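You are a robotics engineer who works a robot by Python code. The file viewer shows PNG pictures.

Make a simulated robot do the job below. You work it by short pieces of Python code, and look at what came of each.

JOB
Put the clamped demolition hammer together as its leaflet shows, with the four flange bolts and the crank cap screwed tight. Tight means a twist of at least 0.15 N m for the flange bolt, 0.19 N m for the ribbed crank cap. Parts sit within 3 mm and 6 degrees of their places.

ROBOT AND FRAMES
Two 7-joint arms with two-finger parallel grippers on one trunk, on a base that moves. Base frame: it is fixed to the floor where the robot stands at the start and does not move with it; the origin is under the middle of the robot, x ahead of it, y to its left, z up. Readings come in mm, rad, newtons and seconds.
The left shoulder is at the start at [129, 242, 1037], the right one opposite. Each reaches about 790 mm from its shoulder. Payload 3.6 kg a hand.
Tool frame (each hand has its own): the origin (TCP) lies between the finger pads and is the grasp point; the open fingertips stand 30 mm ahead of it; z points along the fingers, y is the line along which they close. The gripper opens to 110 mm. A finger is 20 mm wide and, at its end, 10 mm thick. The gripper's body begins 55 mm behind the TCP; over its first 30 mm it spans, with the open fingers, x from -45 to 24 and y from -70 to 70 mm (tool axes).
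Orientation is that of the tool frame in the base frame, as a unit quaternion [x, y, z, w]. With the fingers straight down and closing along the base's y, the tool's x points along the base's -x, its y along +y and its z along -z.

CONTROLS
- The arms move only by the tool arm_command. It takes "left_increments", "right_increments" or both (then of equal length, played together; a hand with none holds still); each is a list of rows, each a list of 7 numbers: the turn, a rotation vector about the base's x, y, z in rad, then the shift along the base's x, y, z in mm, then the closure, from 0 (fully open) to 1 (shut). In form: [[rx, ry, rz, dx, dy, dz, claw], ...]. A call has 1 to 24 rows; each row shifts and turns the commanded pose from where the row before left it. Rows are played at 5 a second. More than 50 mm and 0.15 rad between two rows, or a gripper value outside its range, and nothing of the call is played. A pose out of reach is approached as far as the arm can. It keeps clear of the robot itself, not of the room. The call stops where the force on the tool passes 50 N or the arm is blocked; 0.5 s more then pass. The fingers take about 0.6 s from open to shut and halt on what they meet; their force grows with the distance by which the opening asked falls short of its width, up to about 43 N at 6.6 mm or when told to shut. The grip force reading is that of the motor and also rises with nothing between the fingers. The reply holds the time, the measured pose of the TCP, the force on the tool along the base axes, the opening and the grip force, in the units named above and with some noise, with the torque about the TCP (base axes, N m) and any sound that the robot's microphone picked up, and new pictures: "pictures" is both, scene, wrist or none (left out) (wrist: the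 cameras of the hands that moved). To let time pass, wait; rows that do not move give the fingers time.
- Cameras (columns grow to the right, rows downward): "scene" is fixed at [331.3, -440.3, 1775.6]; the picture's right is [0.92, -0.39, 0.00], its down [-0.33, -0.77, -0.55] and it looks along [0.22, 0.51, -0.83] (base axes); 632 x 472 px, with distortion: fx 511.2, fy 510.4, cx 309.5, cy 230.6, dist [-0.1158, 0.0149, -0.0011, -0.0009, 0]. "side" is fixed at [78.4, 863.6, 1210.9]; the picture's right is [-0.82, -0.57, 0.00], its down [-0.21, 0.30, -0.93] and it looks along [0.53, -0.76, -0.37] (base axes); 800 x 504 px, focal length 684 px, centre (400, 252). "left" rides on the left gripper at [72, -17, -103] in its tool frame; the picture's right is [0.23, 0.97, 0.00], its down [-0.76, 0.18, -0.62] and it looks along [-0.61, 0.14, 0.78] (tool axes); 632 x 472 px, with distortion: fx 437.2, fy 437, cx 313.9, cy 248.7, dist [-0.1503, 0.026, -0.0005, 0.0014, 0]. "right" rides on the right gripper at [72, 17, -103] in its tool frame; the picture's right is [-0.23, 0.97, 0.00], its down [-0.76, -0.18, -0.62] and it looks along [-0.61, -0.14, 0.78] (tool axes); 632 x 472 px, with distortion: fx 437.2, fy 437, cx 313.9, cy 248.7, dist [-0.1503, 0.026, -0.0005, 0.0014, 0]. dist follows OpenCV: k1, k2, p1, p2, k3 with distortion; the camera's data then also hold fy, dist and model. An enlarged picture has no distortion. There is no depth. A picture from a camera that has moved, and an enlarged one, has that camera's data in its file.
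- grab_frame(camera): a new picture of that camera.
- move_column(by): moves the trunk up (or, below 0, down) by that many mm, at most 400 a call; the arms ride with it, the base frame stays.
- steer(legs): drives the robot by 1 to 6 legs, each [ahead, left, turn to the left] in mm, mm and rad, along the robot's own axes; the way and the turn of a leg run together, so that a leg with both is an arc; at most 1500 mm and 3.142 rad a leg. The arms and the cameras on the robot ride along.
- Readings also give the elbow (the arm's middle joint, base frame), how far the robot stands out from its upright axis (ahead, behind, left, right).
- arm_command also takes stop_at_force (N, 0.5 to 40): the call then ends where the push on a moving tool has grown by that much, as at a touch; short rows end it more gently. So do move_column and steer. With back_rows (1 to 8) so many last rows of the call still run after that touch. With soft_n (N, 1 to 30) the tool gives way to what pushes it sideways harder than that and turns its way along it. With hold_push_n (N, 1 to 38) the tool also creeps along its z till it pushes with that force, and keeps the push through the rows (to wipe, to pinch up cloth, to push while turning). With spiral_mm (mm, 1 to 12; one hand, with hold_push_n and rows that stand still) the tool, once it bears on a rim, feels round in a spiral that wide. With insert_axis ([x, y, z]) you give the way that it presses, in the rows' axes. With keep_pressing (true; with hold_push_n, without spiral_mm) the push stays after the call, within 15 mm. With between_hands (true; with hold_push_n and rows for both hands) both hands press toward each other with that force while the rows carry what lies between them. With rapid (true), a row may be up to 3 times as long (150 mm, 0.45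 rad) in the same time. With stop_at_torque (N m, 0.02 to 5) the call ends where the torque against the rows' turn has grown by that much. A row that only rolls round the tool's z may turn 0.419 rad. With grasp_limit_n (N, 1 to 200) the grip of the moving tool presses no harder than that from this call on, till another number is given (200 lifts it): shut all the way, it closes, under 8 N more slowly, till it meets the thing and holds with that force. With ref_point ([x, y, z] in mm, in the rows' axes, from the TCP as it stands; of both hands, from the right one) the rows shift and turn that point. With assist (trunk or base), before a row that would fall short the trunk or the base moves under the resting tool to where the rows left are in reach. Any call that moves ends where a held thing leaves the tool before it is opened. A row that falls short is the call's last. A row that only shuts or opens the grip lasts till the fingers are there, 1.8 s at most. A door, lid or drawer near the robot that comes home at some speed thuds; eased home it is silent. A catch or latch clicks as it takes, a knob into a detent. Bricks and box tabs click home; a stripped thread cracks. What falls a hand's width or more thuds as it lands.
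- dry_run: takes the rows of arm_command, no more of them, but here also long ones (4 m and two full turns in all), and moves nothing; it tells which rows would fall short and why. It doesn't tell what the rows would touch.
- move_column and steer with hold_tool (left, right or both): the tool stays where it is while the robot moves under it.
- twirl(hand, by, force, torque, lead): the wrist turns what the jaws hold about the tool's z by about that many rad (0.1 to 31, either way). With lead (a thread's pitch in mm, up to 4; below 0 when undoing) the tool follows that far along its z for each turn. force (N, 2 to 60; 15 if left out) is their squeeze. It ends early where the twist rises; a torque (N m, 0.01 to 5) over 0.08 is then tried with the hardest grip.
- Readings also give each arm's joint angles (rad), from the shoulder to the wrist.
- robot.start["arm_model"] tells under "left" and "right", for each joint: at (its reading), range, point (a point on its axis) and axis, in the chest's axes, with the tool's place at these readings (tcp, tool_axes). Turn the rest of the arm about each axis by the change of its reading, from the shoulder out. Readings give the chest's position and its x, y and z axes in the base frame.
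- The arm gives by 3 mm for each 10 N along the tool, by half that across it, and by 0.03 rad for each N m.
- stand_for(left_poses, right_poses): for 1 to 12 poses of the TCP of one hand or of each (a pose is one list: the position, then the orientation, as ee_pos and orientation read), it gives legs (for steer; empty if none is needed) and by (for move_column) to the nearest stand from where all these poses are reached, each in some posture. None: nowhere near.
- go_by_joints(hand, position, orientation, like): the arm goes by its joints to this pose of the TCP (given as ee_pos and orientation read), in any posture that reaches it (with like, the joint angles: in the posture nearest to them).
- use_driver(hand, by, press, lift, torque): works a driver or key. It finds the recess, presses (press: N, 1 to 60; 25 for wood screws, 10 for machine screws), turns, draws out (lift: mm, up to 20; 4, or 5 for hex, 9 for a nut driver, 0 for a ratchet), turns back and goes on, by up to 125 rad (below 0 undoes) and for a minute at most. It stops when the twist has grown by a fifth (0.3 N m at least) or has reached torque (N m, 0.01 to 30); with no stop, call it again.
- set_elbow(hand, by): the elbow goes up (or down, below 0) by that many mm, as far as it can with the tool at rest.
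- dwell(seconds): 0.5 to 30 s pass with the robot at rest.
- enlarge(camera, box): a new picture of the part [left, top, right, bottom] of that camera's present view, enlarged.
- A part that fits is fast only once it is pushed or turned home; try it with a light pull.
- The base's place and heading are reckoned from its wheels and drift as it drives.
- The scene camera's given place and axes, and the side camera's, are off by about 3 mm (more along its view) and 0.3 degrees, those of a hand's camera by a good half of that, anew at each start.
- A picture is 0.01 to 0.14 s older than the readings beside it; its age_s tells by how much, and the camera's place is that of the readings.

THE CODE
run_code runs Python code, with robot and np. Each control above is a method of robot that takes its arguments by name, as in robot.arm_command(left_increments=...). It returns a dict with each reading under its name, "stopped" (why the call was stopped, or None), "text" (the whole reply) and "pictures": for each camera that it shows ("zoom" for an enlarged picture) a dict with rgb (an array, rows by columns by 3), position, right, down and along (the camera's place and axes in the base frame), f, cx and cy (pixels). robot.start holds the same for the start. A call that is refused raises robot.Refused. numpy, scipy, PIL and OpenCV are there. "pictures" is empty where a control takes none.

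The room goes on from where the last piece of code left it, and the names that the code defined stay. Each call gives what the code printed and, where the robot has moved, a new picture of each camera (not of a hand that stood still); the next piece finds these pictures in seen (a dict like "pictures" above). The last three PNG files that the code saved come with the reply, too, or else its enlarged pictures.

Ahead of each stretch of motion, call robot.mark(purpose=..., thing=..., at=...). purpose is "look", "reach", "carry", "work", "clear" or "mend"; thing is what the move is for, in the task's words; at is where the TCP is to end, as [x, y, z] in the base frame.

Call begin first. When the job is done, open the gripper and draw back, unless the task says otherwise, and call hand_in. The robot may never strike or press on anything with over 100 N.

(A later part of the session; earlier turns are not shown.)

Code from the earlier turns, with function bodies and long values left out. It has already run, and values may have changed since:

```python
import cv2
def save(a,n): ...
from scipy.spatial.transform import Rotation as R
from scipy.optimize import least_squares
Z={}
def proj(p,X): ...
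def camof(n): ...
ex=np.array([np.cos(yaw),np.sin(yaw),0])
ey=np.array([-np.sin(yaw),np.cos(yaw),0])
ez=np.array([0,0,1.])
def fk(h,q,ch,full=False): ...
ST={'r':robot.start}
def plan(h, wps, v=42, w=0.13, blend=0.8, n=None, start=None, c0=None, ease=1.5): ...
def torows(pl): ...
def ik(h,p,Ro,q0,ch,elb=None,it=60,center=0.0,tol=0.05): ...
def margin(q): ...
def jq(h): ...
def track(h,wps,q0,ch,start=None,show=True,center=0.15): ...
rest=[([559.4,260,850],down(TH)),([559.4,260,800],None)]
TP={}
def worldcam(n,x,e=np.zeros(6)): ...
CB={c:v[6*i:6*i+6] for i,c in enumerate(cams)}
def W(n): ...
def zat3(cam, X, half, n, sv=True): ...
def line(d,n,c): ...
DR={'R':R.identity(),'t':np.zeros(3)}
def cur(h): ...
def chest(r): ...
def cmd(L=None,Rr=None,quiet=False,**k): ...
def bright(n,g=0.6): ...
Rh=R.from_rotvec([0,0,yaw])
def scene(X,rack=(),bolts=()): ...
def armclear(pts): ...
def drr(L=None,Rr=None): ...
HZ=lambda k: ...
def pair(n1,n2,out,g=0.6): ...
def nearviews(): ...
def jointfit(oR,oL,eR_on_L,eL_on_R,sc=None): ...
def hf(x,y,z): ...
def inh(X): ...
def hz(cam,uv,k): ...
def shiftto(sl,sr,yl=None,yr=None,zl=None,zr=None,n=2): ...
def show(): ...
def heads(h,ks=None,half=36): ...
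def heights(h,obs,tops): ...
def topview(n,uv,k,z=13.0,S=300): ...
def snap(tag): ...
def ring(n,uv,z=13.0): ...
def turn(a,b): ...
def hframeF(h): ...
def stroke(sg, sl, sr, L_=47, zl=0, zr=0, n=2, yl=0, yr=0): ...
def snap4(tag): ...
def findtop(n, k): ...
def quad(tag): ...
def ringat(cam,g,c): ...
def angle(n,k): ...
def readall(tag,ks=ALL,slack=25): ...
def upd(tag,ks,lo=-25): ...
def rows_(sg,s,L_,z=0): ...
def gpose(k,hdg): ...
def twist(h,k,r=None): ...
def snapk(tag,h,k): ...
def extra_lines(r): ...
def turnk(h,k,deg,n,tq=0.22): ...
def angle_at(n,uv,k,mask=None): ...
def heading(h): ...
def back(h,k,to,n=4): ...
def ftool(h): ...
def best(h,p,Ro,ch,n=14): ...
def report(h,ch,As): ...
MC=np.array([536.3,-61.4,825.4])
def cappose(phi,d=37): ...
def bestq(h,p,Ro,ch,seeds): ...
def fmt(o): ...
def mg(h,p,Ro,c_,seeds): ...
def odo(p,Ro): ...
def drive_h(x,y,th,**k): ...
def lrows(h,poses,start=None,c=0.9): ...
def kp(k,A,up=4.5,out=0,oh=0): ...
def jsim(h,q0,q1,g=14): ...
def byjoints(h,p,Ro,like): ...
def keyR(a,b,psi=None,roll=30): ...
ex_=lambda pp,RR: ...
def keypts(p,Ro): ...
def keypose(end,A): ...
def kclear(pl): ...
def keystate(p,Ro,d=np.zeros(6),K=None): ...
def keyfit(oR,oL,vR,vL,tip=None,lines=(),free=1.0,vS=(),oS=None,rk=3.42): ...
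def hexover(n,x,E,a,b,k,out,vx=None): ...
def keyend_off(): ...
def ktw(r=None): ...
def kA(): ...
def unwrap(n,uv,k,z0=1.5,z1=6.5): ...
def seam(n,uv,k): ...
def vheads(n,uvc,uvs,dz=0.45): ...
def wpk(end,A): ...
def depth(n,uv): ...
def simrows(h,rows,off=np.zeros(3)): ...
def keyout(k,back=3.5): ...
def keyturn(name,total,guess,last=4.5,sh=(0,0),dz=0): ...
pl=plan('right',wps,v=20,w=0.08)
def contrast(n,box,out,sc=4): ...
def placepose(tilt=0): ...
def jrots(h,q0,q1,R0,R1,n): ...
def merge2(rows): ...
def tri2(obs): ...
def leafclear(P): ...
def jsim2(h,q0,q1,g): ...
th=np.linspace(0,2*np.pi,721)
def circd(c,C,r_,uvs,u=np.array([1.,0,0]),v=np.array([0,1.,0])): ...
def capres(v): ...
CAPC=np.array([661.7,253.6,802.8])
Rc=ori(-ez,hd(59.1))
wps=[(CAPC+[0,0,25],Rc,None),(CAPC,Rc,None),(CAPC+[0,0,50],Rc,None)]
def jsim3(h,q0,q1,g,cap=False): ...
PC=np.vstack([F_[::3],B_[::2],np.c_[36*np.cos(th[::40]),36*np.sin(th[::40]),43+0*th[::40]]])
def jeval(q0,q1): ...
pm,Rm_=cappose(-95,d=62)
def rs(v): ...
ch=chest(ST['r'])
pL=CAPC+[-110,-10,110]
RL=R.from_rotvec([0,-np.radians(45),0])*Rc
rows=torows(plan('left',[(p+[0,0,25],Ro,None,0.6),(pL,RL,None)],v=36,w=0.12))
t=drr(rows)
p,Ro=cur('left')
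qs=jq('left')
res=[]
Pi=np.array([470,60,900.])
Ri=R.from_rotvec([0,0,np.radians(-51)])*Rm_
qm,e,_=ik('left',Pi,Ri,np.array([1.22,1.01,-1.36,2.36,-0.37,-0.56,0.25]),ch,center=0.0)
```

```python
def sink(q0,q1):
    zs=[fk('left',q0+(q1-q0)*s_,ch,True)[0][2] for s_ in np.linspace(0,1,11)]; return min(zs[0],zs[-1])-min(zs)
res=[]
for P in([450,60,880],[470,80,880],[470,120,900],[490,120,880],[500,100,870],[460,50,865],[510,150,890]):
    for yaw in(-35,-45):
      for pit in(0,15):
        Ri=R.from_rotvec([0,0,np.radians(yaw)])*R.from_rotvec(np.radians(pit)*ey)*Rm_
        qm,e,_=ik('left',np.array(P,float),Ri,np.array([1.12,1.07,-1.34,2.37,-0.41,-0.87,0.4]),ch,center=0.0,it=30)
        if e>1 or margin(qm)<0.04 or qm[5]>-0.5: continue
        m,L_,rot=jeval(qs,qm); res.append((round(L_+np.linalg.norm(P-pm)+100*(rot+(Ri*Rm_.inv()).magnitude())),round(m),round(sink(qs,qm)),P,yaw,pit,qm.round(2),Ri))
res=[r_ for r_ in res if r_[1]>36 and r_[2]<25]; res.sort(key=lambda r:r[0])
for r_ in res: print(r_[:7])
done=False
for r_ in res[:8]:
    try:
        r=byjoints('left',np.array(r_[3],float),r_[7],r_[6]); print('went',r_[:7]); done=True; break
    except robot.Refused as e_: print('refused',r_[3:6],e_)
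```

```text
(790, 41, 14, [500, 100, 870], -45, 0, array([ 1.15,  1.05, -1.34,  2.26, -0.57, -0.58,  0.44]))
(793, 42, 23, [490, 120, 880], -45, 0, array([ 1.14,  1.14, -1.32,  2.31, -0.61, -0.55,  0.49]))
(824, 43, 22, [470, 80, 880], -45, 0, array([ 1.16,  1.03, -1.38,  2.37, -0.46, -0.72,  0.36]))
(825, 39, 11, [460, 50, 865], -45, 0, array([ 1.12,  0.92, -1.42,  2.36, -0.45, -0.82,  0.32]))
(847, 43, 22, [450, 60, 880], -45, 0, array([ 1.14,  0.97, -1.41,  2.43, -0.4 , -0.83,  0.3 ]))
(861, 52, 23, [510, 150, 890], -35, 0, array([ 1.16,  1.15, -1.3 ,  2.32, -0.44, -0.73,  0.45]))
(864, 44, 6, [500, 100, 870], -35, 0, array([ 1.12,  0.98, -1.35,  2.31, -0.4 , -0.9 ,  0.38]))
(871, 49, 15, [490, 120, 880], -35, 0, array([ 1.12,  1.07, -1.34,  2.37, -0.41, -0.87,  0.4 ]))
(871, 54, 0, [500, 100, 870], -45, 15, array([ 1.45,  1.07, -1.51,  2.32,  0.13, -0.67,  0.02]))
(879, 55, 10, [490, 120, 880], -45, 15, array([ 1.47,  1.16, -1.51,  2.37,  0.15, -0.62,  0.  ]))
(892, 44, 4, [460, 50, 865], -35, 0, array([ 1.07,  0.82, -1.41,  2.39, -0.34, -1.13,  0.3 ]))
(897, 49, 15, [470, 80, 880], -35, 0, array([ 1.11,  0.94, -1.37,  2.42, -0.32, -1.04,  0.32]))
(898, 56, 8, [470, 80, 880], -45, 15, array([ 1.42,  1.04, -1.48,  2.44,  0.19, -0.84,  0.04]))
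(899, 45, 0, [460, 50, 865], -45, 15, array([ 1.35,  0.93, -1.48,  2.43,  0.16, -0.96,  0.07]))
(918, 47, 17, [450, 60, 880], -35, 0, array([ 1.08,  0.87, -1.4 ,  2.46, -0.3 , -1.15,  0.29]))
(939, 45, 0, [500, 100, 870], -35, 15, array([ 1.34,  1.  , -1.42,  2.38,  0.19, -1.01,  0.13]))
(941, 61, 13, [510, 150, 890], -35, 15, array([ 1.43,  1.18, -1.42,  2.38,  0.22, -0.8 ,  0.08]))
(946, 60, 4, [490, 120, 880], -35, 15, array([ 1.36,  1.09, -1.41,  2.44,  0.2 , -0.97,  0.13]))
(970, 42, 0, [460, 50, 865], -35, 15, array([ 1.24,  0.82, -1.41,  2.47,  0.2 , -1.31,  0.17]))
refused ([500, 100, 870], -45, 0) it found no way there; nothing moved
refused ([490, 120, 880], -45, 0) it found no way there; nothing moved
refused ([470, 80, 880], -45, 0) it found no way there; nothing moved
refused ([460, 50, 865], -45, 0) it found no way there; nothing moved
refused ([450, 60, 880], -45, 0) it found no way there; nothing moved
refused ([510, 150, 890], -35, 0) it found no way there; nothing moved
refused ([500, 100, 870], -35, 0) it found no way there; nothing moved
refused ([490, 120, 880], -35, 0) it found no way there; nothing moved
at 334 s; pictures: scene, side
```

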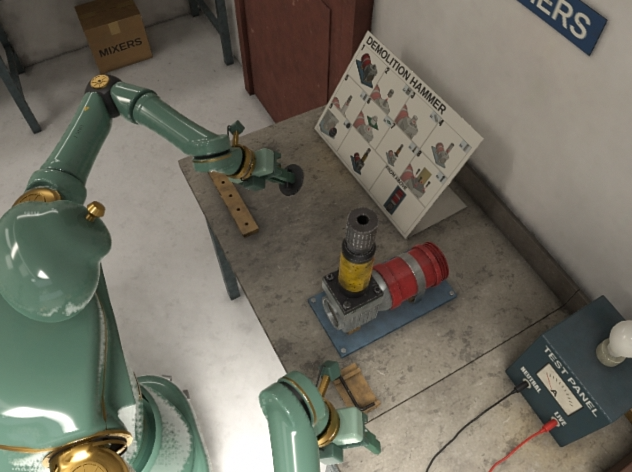

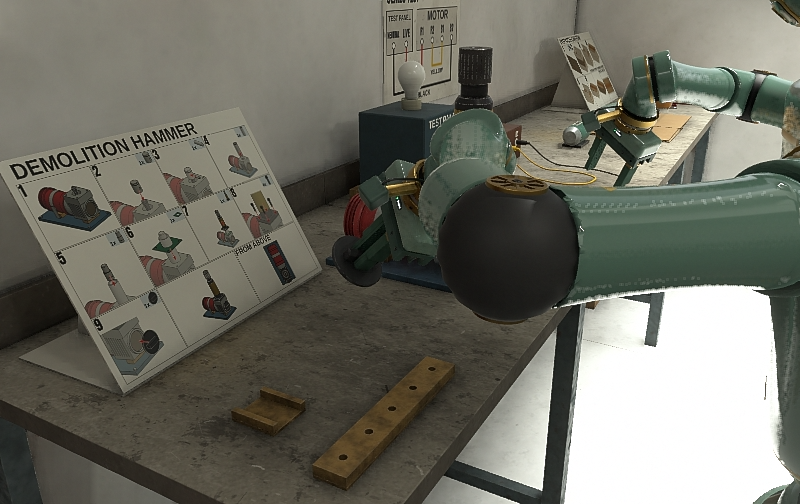

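```python
res=[]
for P in([470,80,930],[490,120,930],[450,60,950],[480,100,970],[520,160,940]):
    for yaw in(-35,-48):
      for pit in(0,15,28):
        Ri=R.from_rotvec([0,0,np.radians(yaw)])*R.from_rotvec(np.radians(pit)*ey)*Rm_
        qm,e,_=ik('left',np.array(P,float),Ri,np.array([1.4,1.07,-1.4,2.37,-0.1,-0.87,0.2]),ch,center=0.0,it=30)
        if e>1 or margin(qm)<0.04 or qm[5]>-0.5: continue
        m,L_,rot=jeval(qs,qm); res.append((round(L_+np.linalg.norm(P-pm)+100*(rot+(Ri*Rm_.inv()).magnitude())),round(m),round(sink(qs,qm)),P,yaw,pit,qm.round(2),Ri))
res=[r_ for r_ in res if r_[1]>55 and r_[2]<40]; res.sort(key=lambda r:r[0])
for r_ in res: print(r_[:7])
done=False
for r_ in res[:8]:
    try:
        r=byjoints('left',np.array(r_[3],float),r_[7],r_[6]); print('went',r_[:7]); done=True; break
    except robot.Refused as e_: print('refused',r_[3:6],e_)
```

```text
(862, 57, 39, [470, 80, 930], -48, 0, array([ 1.34,  1.08, -1.39,  2.44, -0.24, -0.67,  0.28]))
(899, 67, 29, [480, 100, 970], -48, 0, array([ 1.48,  1.16, -1.37,  2.45, -0.07, -0.6 ,  0.22]))
(906, 64, 32, [520, 160, 940], -35, 0, array([ 1.35,  1.21, -1.32,  2.36, -0.21, -0.7 ,  0.36]))
(914, 66, 31, [490, 120, 930], -48, 15, array([ 1.71,  1.2 , -1.58,  2.4 ,  0.41, -0.55, -0.14]))
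(924, 62, 34, [490, 120, 930], -35, 0, array([ 1.3 ,  1.11, -1.36,  2.46, -0.17, -0.93,  0.34]))
(930, 69, 27, [470, 80, 930], -48, 15, array([ 1.64,  1.08, -1.52,  2.47,  0.41, -0.78, -0.03]))
(970, 78, 18, [480, 100, 970], -48, 15, array([ 1.81,  1.15, -1.53,  2.45,  0.62, -0.7 , -0.15]))
(985, 74, 22, [520, 160, 940], -35, 15, array([ 1.65,  1.22, -1.47,  2.38,  0.46, -0.78, -0.01]))
(1005, 74, 20, [490, 120, 930], -48, 28, array([ 1.95,  1.15, -1.68,  2.37,  0.99, -0.72, -0.42]))
(1006, 67, 18, [470, 80, 930], -48, 28, array([ 1.87,  1.03, -1.59,  2.44,  0.91, -0.92, -0.2 ]))
(1040, 70, 22, [520, 160, 940], -48, 28, array([ 2.12,  1.21, -1.83,  2.24,  1.22, -0.55, -0.74]))
(1052, 81, 14, [480, 100, 970], -48, 28, array([ 2.02,  1.09, -1.6 ,  2.41,  1.14, -0.86, -0.35]))
(1067, 77, 16, [490, 120, 930], -35, 28, array([ 1.78,  1.07, -1.49,  2.46,  0.89, -1.14, -0.02]))
(1073, 80, 17, [520, 160, 940], -35, 28, array([ 1.87,  1.17, -1.55,  2.34,  0.97, -0.92, -0.24]))
refused ([470, 80, 930], -48, 0) it found no way there; nothing moved
[479.343 100.093 970.4  ] [ 1.454  1.157 -1.342  2.45  -0.045 -0.6    0.192] None []
went (899, 67, 29, [480, 100, 970], -48, 0, array([ 1.48,  1.16, -1.37,  2.45, -0.07, -0.6 ,  0.22]))
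at 339 s; pictures: scene, left, side
```

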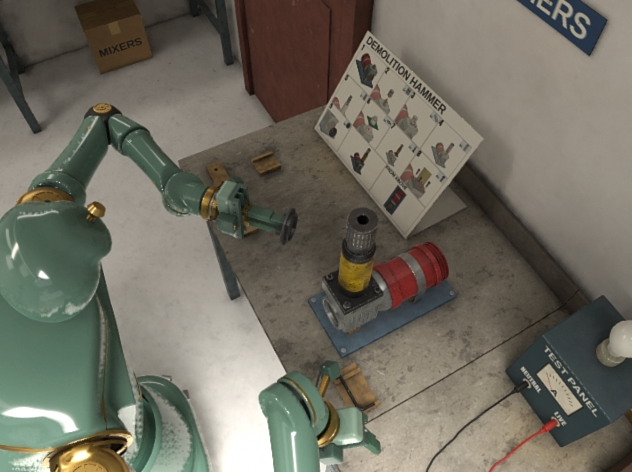

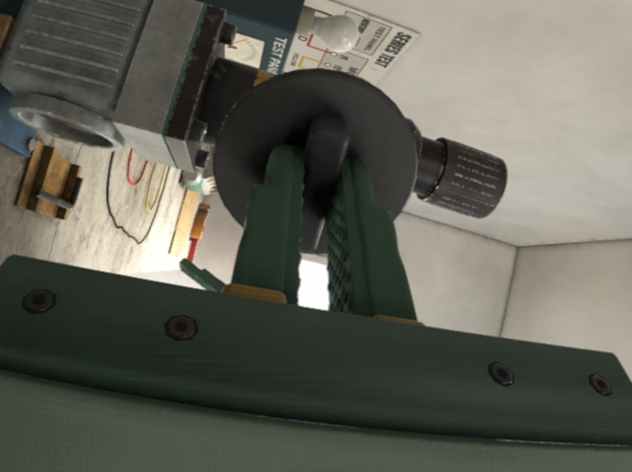

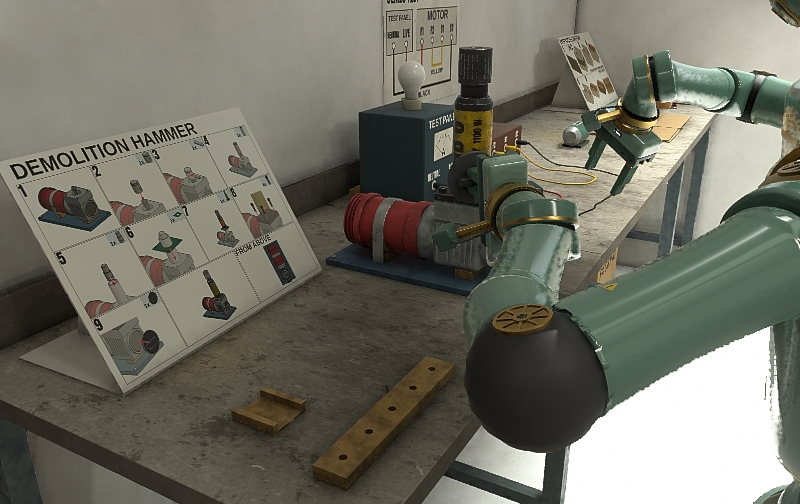

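```python
p,Ro=cur('left')
def boxover(n,boxes,p,Ro,out,g=0.7):
    c=W(n); im=np.clip(255*(Z[n]['rgb']/255.)**g,0,255).astype(np.uint8).copy()
    for lo,hi in boxes:
        V=np.array([[ (lo,hi)[i][0],(lo,hi)[j][1],(lo,hi)[k][2]] for i in(0,1) for j in(0,1) for k in(0,1)],float); m=proj(c,p+Ro.apply(V))
        for a_ in range(8):
            for b_ in range(a_+1,8):
                if bin(a_^b_).count('1')==1: cv2.line(im,tuple(np.round(m[a_]*16).astype(int).tolist()),tuple(np.round(m[b_]*16).astype(int).tolist()),(255,0,0),1,cv2.LINE_AA,4)
    save(im,out+'.png')
Xb=p+Ro.apply([0,0,-70])
zat3('scene',Xb,42,'h1_scene'); zat3('side',Xb,60,'h1_side')
bx=[([-24,-58,-103],[24,58,-55])]
boxover('h1_scene',bx,p,Ro,'o1'); boxover('h1_side',bx,p,Ro,'o2')
pr,Rr_=cur('right'); zat3('side',pr+Rr_.apply([0,0,-60]),45,'h2_side'); boxover('h2_side',bx,pr,Rr_,'o3')
```

```text
at 339 s; pictures: o2.png, h2_side.png, o3.png
```

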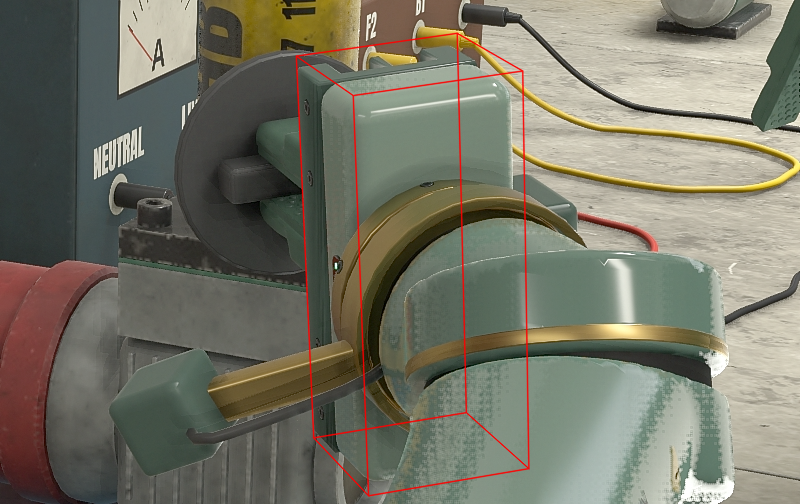

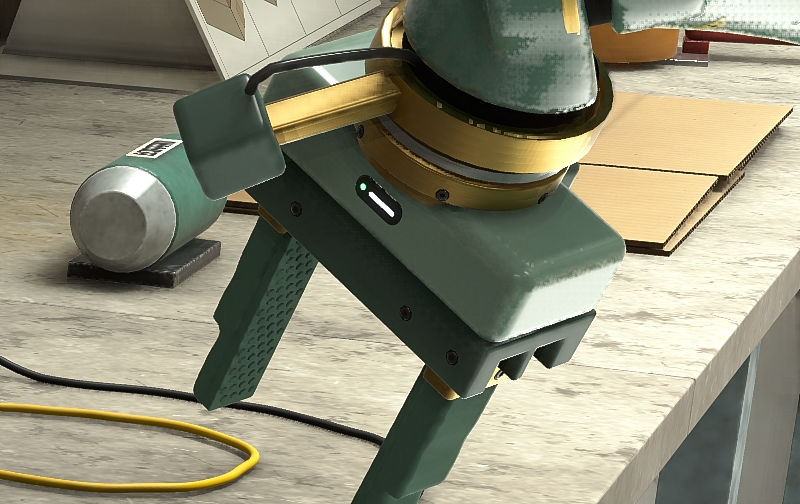

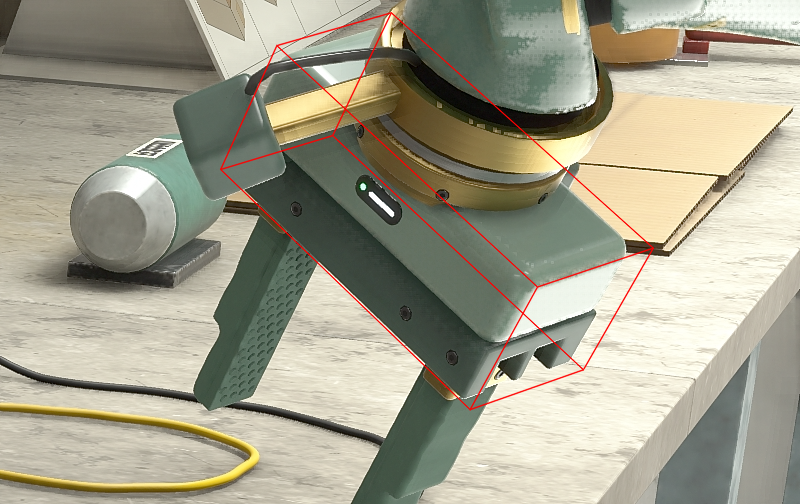

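```python
ch=chest(ST['r']); p,Ro=cur('left')
Rm_=cappose(-90)[1]
wps=[(np.array([455,-10,885.]),R.from_rotvec([0,0,np.radians(-22)])*Rm_,None),(cappose(-90,d=75)[0]+[0,6,10],Rm_,None),(*cappose(-90,d=53),None,0.4)]
pl=plan('left',wps,v=30,w=0.11); rows=torows(pl)
print([ (lambda a:(min(a,key=a.get)[0],round(min(a.values()))))(scene(pl[0][i]+pl[1][i].apply(PC))) for i in range(len(pl[0]))])
rest=[[0,0,0,*map(float,16*ex),1]]+[[*map(float,np.radians(23)*ex),0,0,0,1] for _ in range(8)]
print(len(rows),drr(rows+rest))
o=track('left',wps,jq('left'),ch); print([round(armclear(k[2])) for k in o])
```

```text
[('h', 89), ('h', 82), ('h', 63), ('h', 49), ('h', 41), ('h', 36), ('h', 33), ('h', 32), ('h', 31), ('t', 21), ('t', 14), ('t', 9), ('t', 8)]
12 every row is in reach
n 11 err 0.0 margin 0.02 maxstep 0.33 end [ 0.876  0.019 -1.361  1.794 -0.375 -1.932  0.344] elb [258. 199. 769.]
[163, 158, 136, 86, 50, 38, 45, 61, 69, 67, 66]
at 339 s; pictures: scene, side
```

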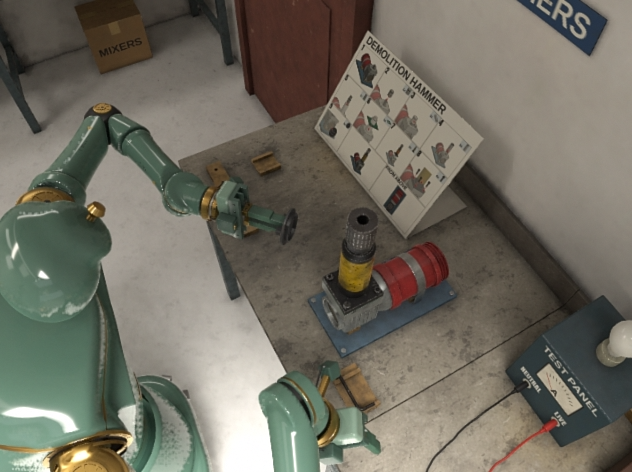

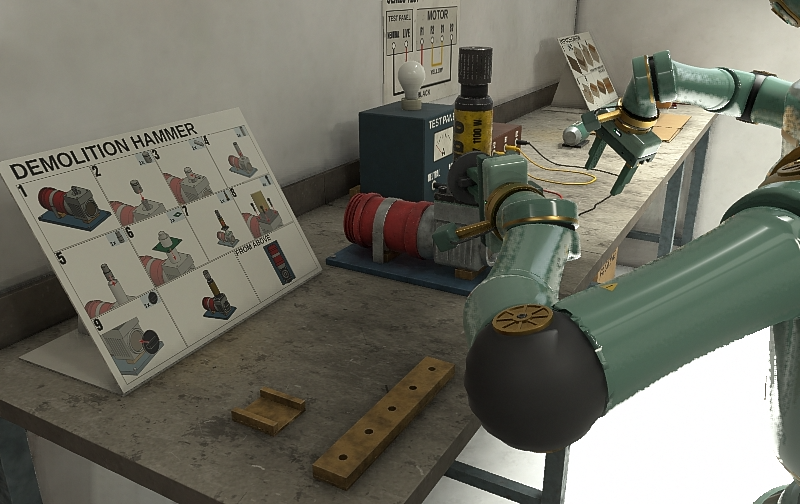

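```python
wps=[(np.array([455,-10,888.]),R.from_rotvec([0,0,np.radians(-22)])*Rm_,None),(cappose(-90,d=76)[0]+[0,6,12],Rm_,None),(cappose(-90,d=55)[0]+[0,0,1],Rm_,None,0.4)]
pl=plan('left',wps,v=30,w=0.11); rows=torows(pl)
t=drr(rows); assert 'every row' in t
r=cmd(L=rows)
zat3('left',MC,150,'m1_left'); zat3('scene',MC-8*ex,22,'m1_scene'); zat3('side',MC-8*ex,38,'m1_side')
bright('m1_left',0.55); bright('m1_scene',0.6); bright('m1_side',0.6)
```

```text
left pos [482.5 -68.2 826.6] z [0.997 0.081 0.008] x [-0.081  0.997 -0.   ] F [0.0, -0.5, 0.1] T [0.03, -0.01, -0.01] open 11.0 grip 42.5 j [ 0.89  0.02 -1.38  1.79 -0.36 -1.95  0.37] elb [261. 199. 776.]
  t 341.8 stopped: None ["left joints allow a turn about the tool's z of: [5.061, -2.793]"]
at 342 s; pictures: scene, left, side, m1_left.png, m1_scene.png, m1_side.png
```

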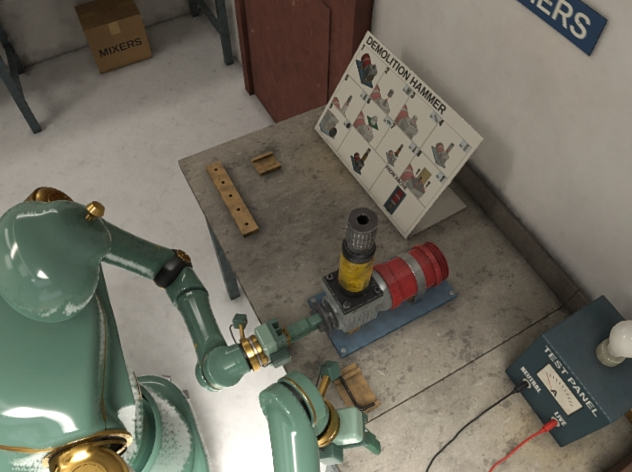

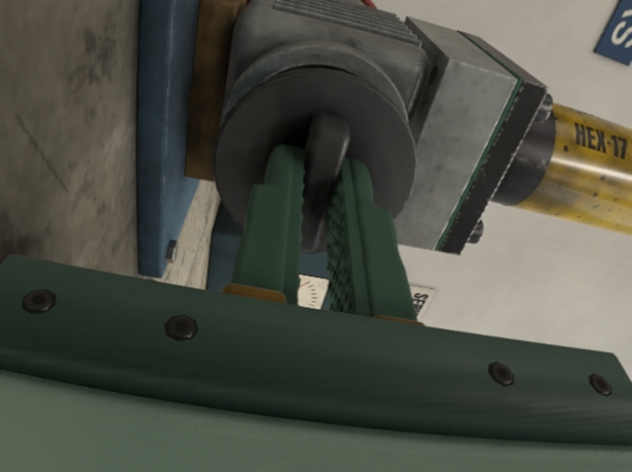

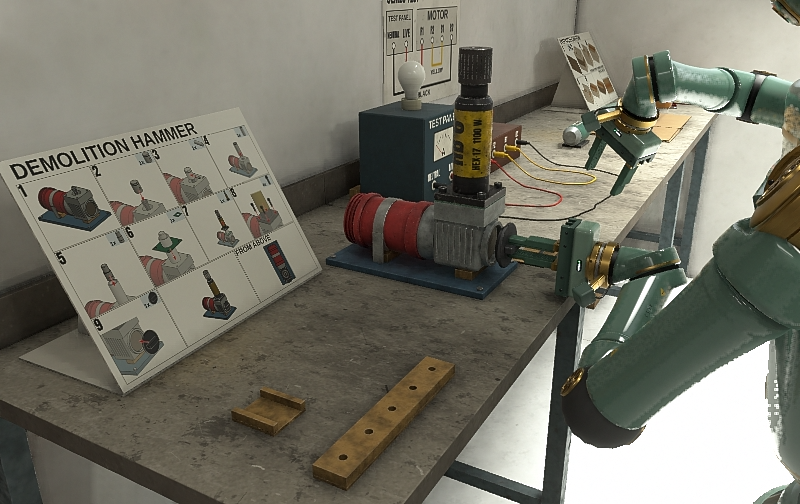

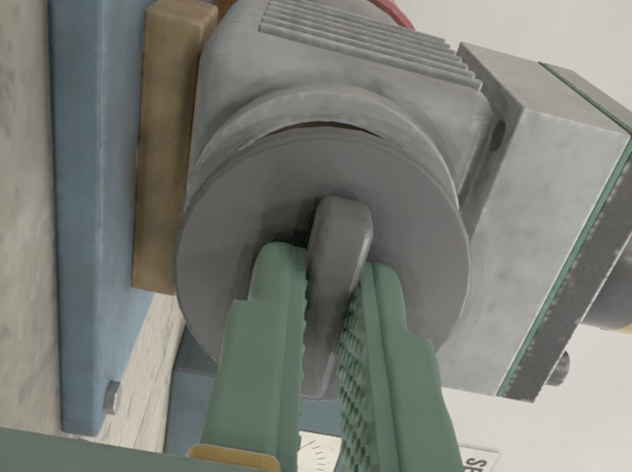

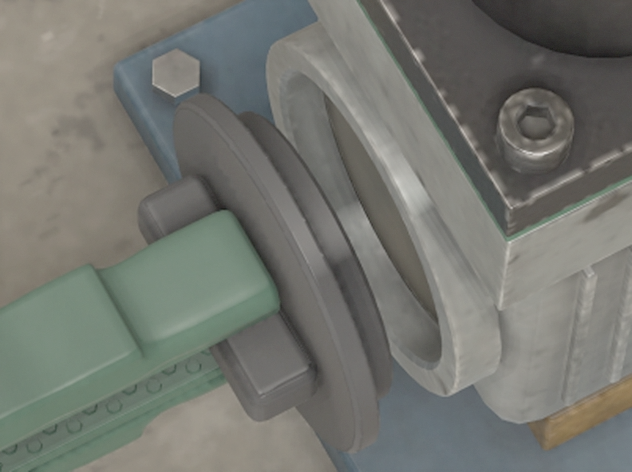

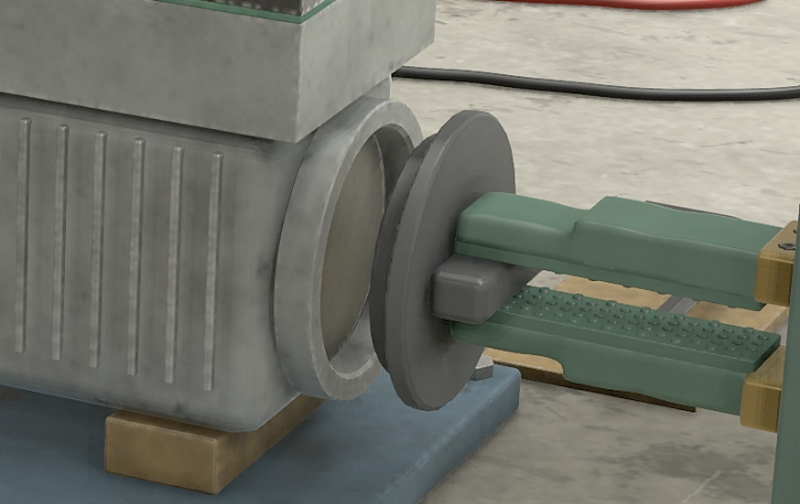

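```python
def basis(a):
    a=a/np.linalg.norm(a); u=np.cross(ez,a); u/=np.linalg.norm(u); return a,u,np.cross(a,u)
def ringd(c,C,a,r_,uvs): 
    a,u,v=basis(a); return circd(c,C,r_,np.array(uvs,float),u,v)
CH=dict(c=np.array([0,0,31.3]),a=np.array([0,0,1.]))
def capfit(nl,obs,show=True,free=1.0):
    # obs: (picture, part, points); parts: top, under, plugend, m_in, m_out, m_back, m_floor
    _,p,Ro=TP[nl]
    def model(x):
        pt=p+x[:3]; Rt=R.from_rotvec(x[3:6])*Ro; ch_=CH['c']+x[6:9]; ah=R.from_rotvec([x[9],x[10],0]).apply(CH['a'])
        return pt+Rt.apply(ch_),Rt.apply(ah),ch_,ah
    def cam(n,x):
        k=camof(n)
        if k=='left': return worldcam(n,CB[k],x[:6])
        q=dict(W(n)); i=11 if k=='scene' else 13; q['position']=q['position']+x[i]*q['right']+x[i+1]*q['down']; return q
    def rings(x):
        C,a,_,_=model(x); rc=36+x[15]; rp=30+x[16]; ri=31+x[17]; ro=37+x[18]; tk=5.3+x[19]; pl_=11.6+x[20]
        return dict(top=(C+0.5*a,a,rc),under=(C+(tk-0.4)*a,a,rc),plugend=(C+(pl_-0.3)*a,a,rp),m_in=(MC,ex,ri),m_out=(MC+0.3*ex,ex,ro),m_back=(MC+(9+x[21])*ex,ex,ro),m_floor=(MC+(9+x[22])*ex,ex,ri))
    def rs(x):
        G=rings(x); r=[]
        for n,part,uvs in obs:
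            c=cam(n,x); sc=c['f']/np.linalg.norm(c['position']-MC)*0.25; r+=list(np.array(ringd(c,*G[part],uvs))/sc)
        return np.r_[r,x[:3]/2.5,x[3:6]/.005,x[6:9]/(1.0*free),x[9:11]/(.02*free),x[11:15]/1.0,x[15:21]/0.4,x[21:]/2]
    s=least_squares(rs,np.zeros(23),x_scale=[1]*3+[.003]*3+[1]*3+[.01]*2+[1]*12); x=s.x
    C,a,ch_,ah=model(x); print('e',x[:6].round(3),'in hand',ch_.round(2),ah.round(3),'cams',x[11:15].round(2),'dims',x[15:].round(2)); print('res',s.fun[:-23].round(1).tolist())
    Pe=C+(11.6+x[20])*a; print('plug end rel. mouth (along,left,up)',Rh.inv().apply(Pe-MC).round(2),'axis',Rh.inv().apply(a).round(4))
    if show:
        G=rings(x)
        for i,n in enumerate(dict.fromkeys(o[0] for o in obs)):
            c=cam(n,x); im=np.clip(255*(Z[n]['rgb']/255.)**0.6,0,255).astype(np.uint8).copy()
            for k,(C_,a_,r_) in G.items():
                _,u,v=basis(a_); m=proj(c,C_+r_*(np.cos(th)[:,None]*u+np.sin(th)[:,None]*v)); cv2.polylines(im,[np.round(m*16).astype(np.int32)],True,(255,0,0) if k[0]=='m' else (0,255,0),1,cv2.LINE_AA,4)
            save(im,'o%d.png'%(i+1))
    return C,a,ch_,ah,x
obs=[('m1_left','under',[(320,127),(250,144),(400,150)]),('m1_left','top',[(176,265),(470,275),(190,330),(455,325),(318,399)]),('m1_left','m_out',[(320,103),(250,124),(400,126)]),('m1_left','m_in',[(320,121),(370,131)]),
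 ('m1_scene','top',[(174,125),(185,98),(352,453),(333,440)]),('m1_scene','under',[(215,97),(378,420)]),('m1_scene','plugend',[(262,119),(310,180),(365,285),(391,375)]),
 ('m1_scene','m_out',[(266,75),(277,43),(445,397),(420,384)]),('m1_scene','m_in',[(278,100),(292,71),(441,345),(432,366),(360,142),(405,230)]),('m1_scene','m_floor',[(326,100),(350,185),(400,275)]),
 ('m1_side','top',[(482,111),(514,170),(432,410),(470,372)]),('m1_side','under',[(385,310),(405,210),(440,132)]),('m1_side','plugend',[(370,300),(388,205),(420,142)]),
 ('m1_side','m_out',[(395,100),(420,128),(345,400),(375,378)]),('m1_side','m_in',[(321,300),(340,195),(390,124),(347,377)]),('m1_side','m_back',[(274,300),(295,190)]),('m1_side','m_floor',[(383,170),(355,325)])]
C,a,ch_,ah,x=capfit('m1_left',obs)
```

```text
e [-1.866  1.829 -1.479 -0.001  0.     0.005] in hand [-1.5   0.24 34.32] [0.004 0.015 1.   ] cams [ 0.41  0.38 -0.08  0.2 ] dims [ 0.59 -0.09  0.27 -0.74 -0.61 -0.48  0.67  0.63]
res [1.4, 1.3, -0.9, -2.2, -0.2, 2.2, -0.9, -1.1, -2.5, -3.2, -1.4, 2.4, 2.0, -1.2, 0.9, 0.6, -1.6, 0.3, -0.0, -1.4, -0.2, 0.6, 0.1, 0.2, 1.2, 2.4, 0.0, -0.2, -1.2, 0.7, -2.8, 0.8, -0.3, -1.0, 2.5, 0.7, 1.5, 1.1, -1.1, 1.3, -0.3, -1.2, -0.4, -0.7, -0.1, 0.9, 1.7, -0.5, 2.3, 0.3, 0.9, 0.4, -1.2, -0.3, 1.5, -1.5, -1.4, -0.9]
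plug end rel. mouth (along,left,up) [-10.43  -1.65   0.48] axis [1.    0.001 0.023]
at 342 s; pictures: o1.png, o2.png, o3.png
```

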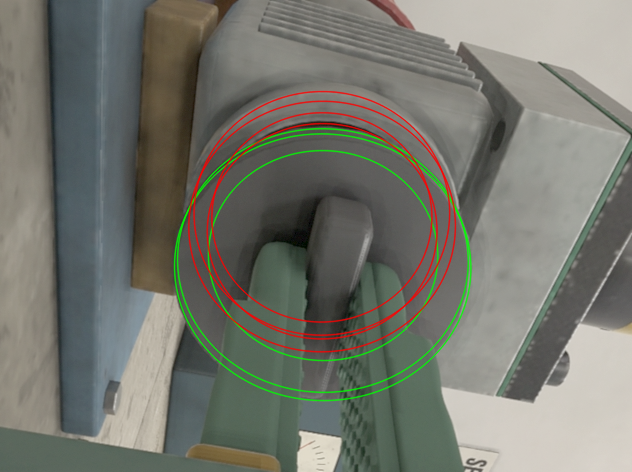

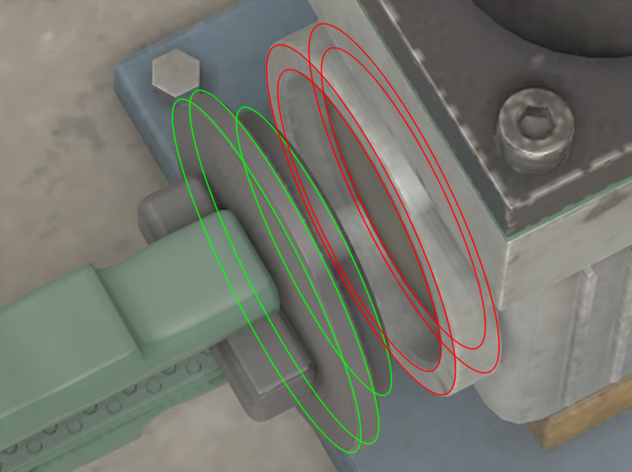

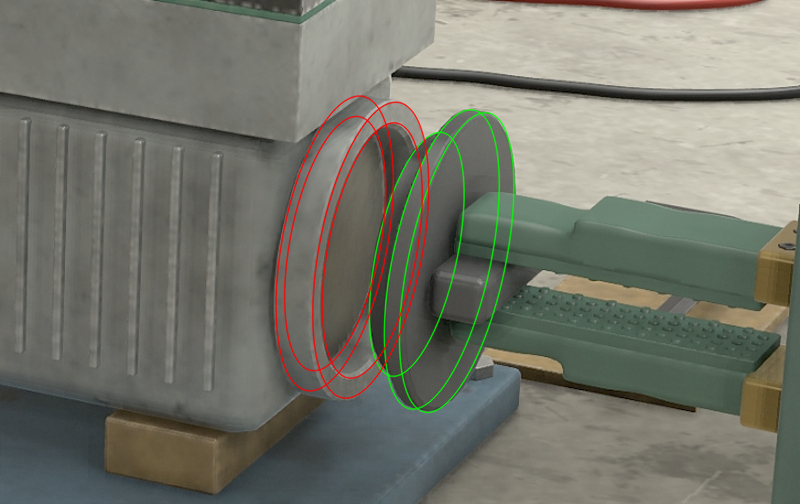

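```python
def snap(n,uvs,cen,rad=4):
    # move each point along the line from the ring's picture normal to the strongest edge
    g=cv2.GaussianBlur(np.log(Z[n]['rgb'].astype(np.float32).mean(2)+4),(0,0),1.2); gx=cv2.Sobel(g,cv2.CV_32F,1,0); gy=cv2.Sobel(g,cv2.CV_32F,0,1); out=[]
    for q in uvs:
        q=np.array(q,float); i=np.argmin(np.linalg.norm(cen[:-1]-q,axis=1)); t_=cen[i+1]-cen[i-1 if i else -2]; t_/=np.linalg.norm(t_); n_=np.array([t_[1],-t_[0]])
        ds=np.arange(-rad,rad+.01,0.25); P=(q+ds[:,None,None]*n_+np.linspace(-3,3,5)[None,:,None]*t_).astype(np.float32)
        v=np.abs((cv2.remap(gx,P[...,0],P[...,1],cv2.INTER_LINEAR)*n_[0]+cv2.remap(gy,P[...,0],P[...,1],cv2.INTER_LINEAR)*n_[1]).mean(1)); out.append(tuple(q+ds[np.argmax(v)]*n_))
    return out
def snapall(obs,C,a):
    G=dict(top=(C,a,36),under=(C+5*a,a,36),plugend=(C+11*a,a,30),m_in=(MC,ex,31),m_out=(MC,ex,37),m_back=(MC+9*ex,ex,37),m_floor=(MC+9*ex,ex,31)); out=[]
    for n,part,uvs in obs:
        C_,a_,r_=G[part]; _,u,v=basis(a_); m=proj(W(n),C_+r_*(np.cos(th)[:,None]*u+np.sin(th)[:,None]*v)); out.append((n,part,snap(n,uvs,m)))
    return out
obs2=snapall([o for o in obs if not(o[0]=='m1_left' and o[1]=='m_out')],C,a)+[('m1_left','m_back',snap('m1_left',[(320,84),(250,101),(400,107)],proj(W('m1_left'),MC+9*ex+37*(np.cos(th)[:,None]*ey+np.sin(th)[:,None]*ez))))]
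C,a,ch_,ah,x=capfit('m1_left',obs2,free=0.4)
```

```text
e [-0.484  1.27  -0.33  -0.001  0.002 -0.002] in hand [-0.46 -0.24 32.35] [ 0.007 -0.002  1.   ] cams [ 0.08  0.4   0.3  -0.04] dims [ 0.05 -0.41 -0.01 -0.22 -0.32  0.02  0.47  0.27]
res [2.1, 0.3, -3.9, -3.7, -1.6, 1.8, -0.5, -2.5, -0.5, 1.1, 0.4, 4.4, 0.2, -0.2, -0.5, 2.2, -1.6, -2.2, 1.5, 0.0, 0.8, 1.5, -0.3, 0.2, 0.7, -3.6, -0.1, -0.3, 0.5, 0.3, -3.8, 1.6, 1.3, 2.7, 1.5, 0.6, 1.4, -0.3, -1.5, 0.0, 2.3, 1.3, -1.7, -1.4, 0.1, -0.6, -0.9, 0.7, 0.6, 1.1, 1.1, 0.6, -0.3, 0.1, 0.7, -3.8, 1.2, 2.9]
plug end rel. mouth (along,left,up) [-10.57  -1.56   0.86] axis [ 1.    -0.003  0.004]
at 342 s; pictures: o1.png, o2.png, o3.png
```

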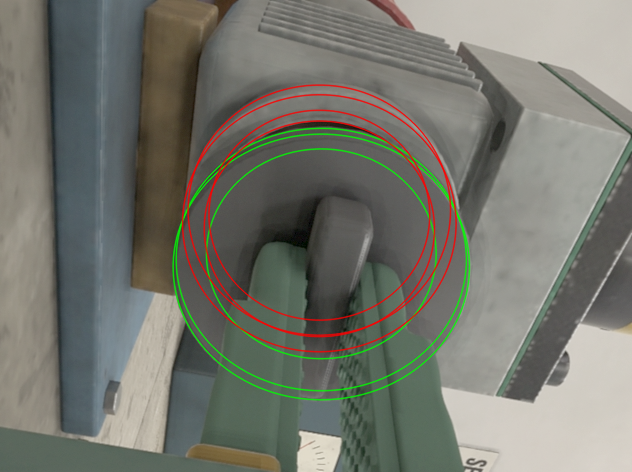

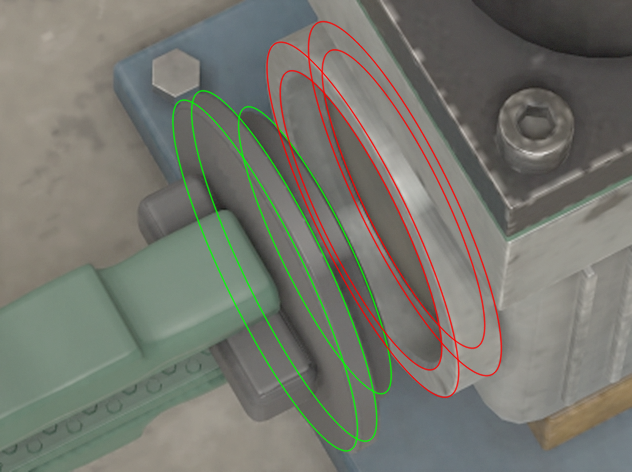

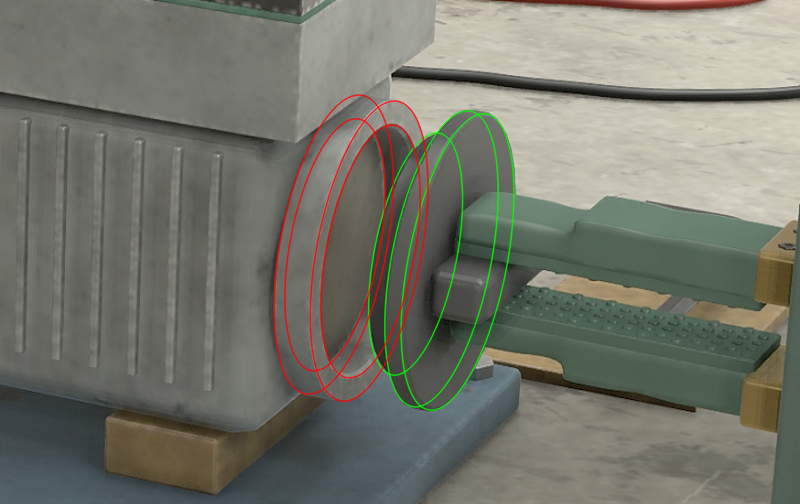

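```python
d1=6.5*ex+1.6*ey-0.5*ez
rv=0.008*ey
rows=[[*map(float,rv/2),*map(float,d1/2),1.0]]*2+line(11*ex,7,1.0)
r=cmd(L=rows,stop_at_force=4)
print(ftool('left'), Rh.inv().apply(cur('left')[0]-MC))
zat3('left',MC,150,'m2_left'); zat3('scene',MC-8*ex,22,'m2_scene'); zat3('side',MC-8*ex,38,'m2_side')
bright('m2_left',0.55); bright('m2_scene',0.6); bright('m2_side',0.6)
```

```text
left pos [494.7 -63.6 826.1] z [ 0.996  0.085 -0.   ] x [-0.085  0.996 -0.004] F [1.4, -1.9, 3.2] T [0.0, -0.03, 0.03] open 11.0 grip 43.3 j [ 0.91  0.03 -1.36  1.78 -0.34 -1.92  0.36] elb [265. 203. 776.]
  t 344.0 stopped: stopped in row 9 (left hand): the force on the tool changed by as much as was asked; the commanded pose now lies on the row's line, as far along as the tool got ["left joints allow a turn about the tool's z of: [4.887, -2.793]"]
[-2.   3.2  1.2] [-41.649   1.543   0.7  ]
at 344 s; pictures: scene, left, side, m2_left.png, m2_scene.png, m2_side.png
```

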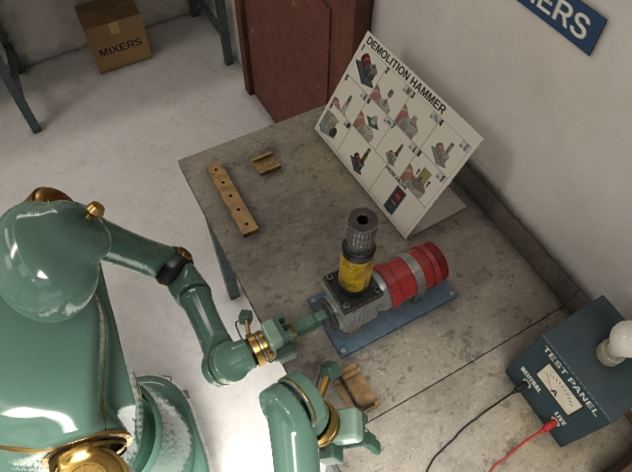

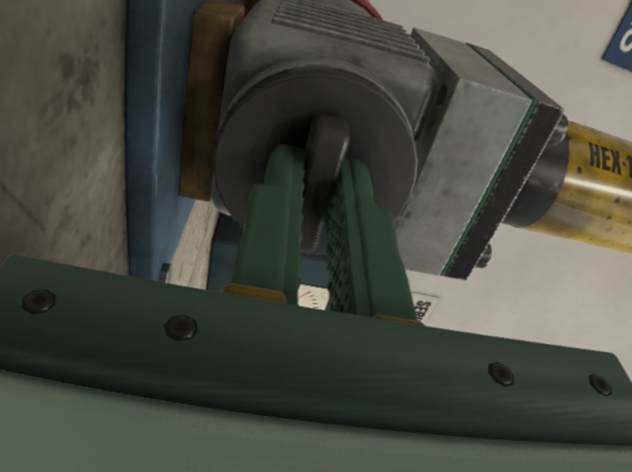

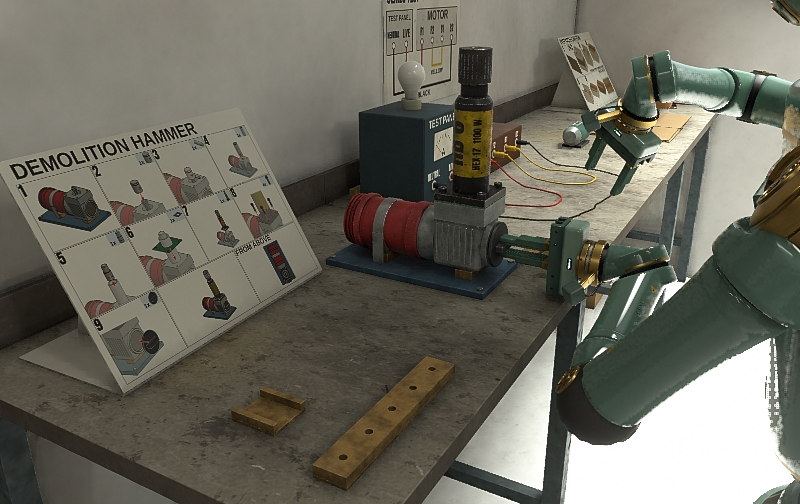

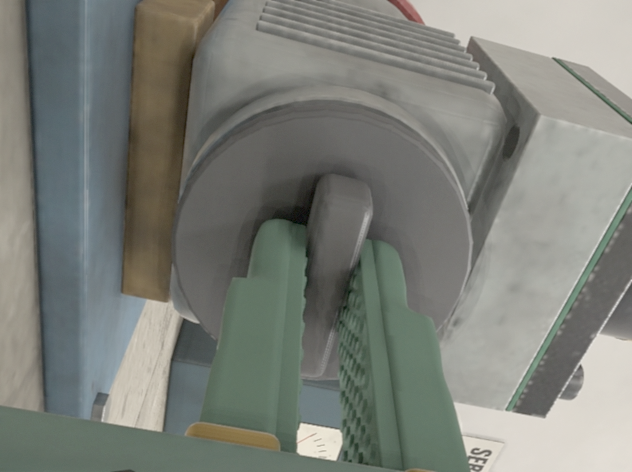

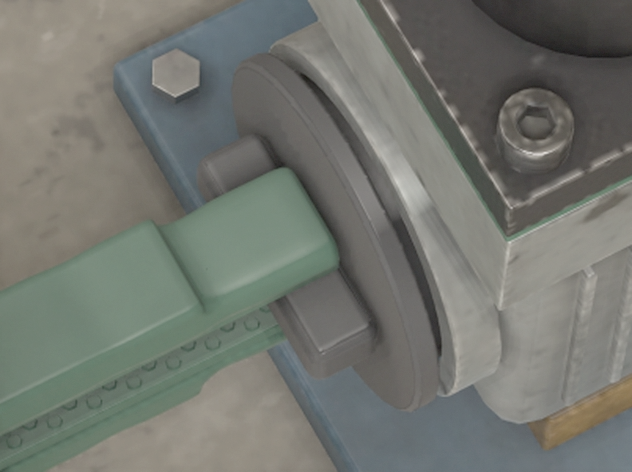

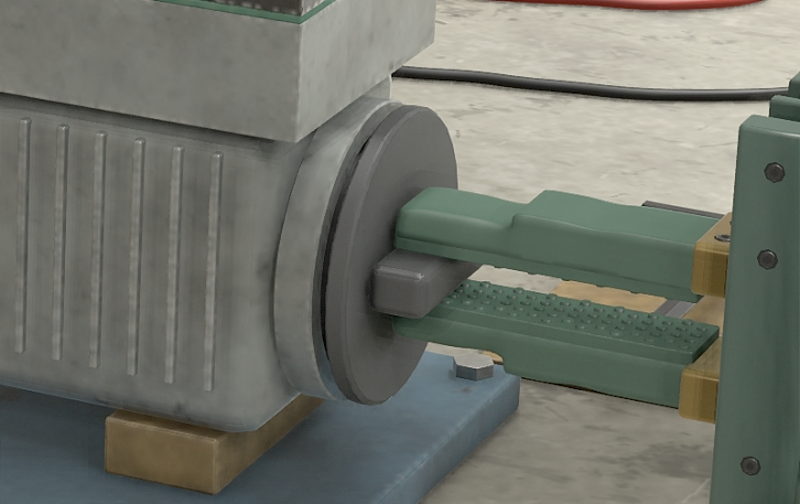

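```python
def rollrows(h,ang,step,c,first=None):
    zt=cur(h)[1].apply([0,0,1]); n=int(np.ceil(abs(ang)/step)); rows=[[*map(float,zt*ang/n),0,0,0,float(c)] for _ in range(n)]
    return rows
def phi_now():
    xt=cur('left')[1].apply([1,0,0]); return np.degrees(np.arctan2(-xt@ey,xt@ez))
def capstate():
    p,Ro=cur('left'); r=ST['r']; Tq=Ro.inv().apply(DR['R'].apply(r['left_ft_torque'])); F=DR['R'].apply(r['left_wrist_force'])
    return 'phi %.1f pos %s F(housing axes) %s T(tool) %s open %.1f'%(phi_now(),Rh.inv().apply(p-MC).round(1),Rh.inv().apply(F).round(1),Tq.round(3),r['left_opening'])
print(capstate())
zt=cur('left')[1].apply([0,0,1])
rows=[[*map(float,zt*0.12),*map(float,-0.3*ey+0.4*ez),1.0]]+rollrows('left',np.pi-0.12,0.255,1.0)
t=drr(rows); print(len(rows),t); assert 'every row' in t
robot.mark(purpose='work',thing='crank cap, screw it in',at=[float(v) for v in cur('left')[0]+1.5*ex])
r=cmd(L=rows,hold_push_n=5,stop_at_torque=0.25)
print(capstate())
zat3('scene',MC-8*ex,22,'m3_scene'); zat3('side',MC-8*ex,38,'m3_side'); bright('m3_scene',0.6); bright('m3_side',0.6)
```

```text
phi -90.2 pos [-41.6   1.5   0.7] F(housing axes) [ 1.2 -2.   3.2] T(tool) [-0.03   0.03  -0.003] open 11.0
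13 every row is in reach
left pos [496.8 -65.5 825.4] z [0.996 0.088 0.001] x [ 0.088 -0.996  0.003] F [-1.8, -4.0, 0.0] T [-0.05, 0.04, 0.13] open 11.0 grip 43.1 j [ 1.39  0.02 -1.82  1.77  0.48 -2.49 -2.03] elb [361. 202. 875.]
  t 347.1 stopped: None ["left joints allow a turn about the tool's z of: [1.745, -5.585]"]
phi 89.8 pos [-39.7  -0.6   0. ] F(housing axes) [-2.2 -3.8  0. ] T(tool) [-0.044 -0.13  -0.046] open 11.0
at 347 s; pictures: scene, left, side, m3_scene.png, m3_side.png
```

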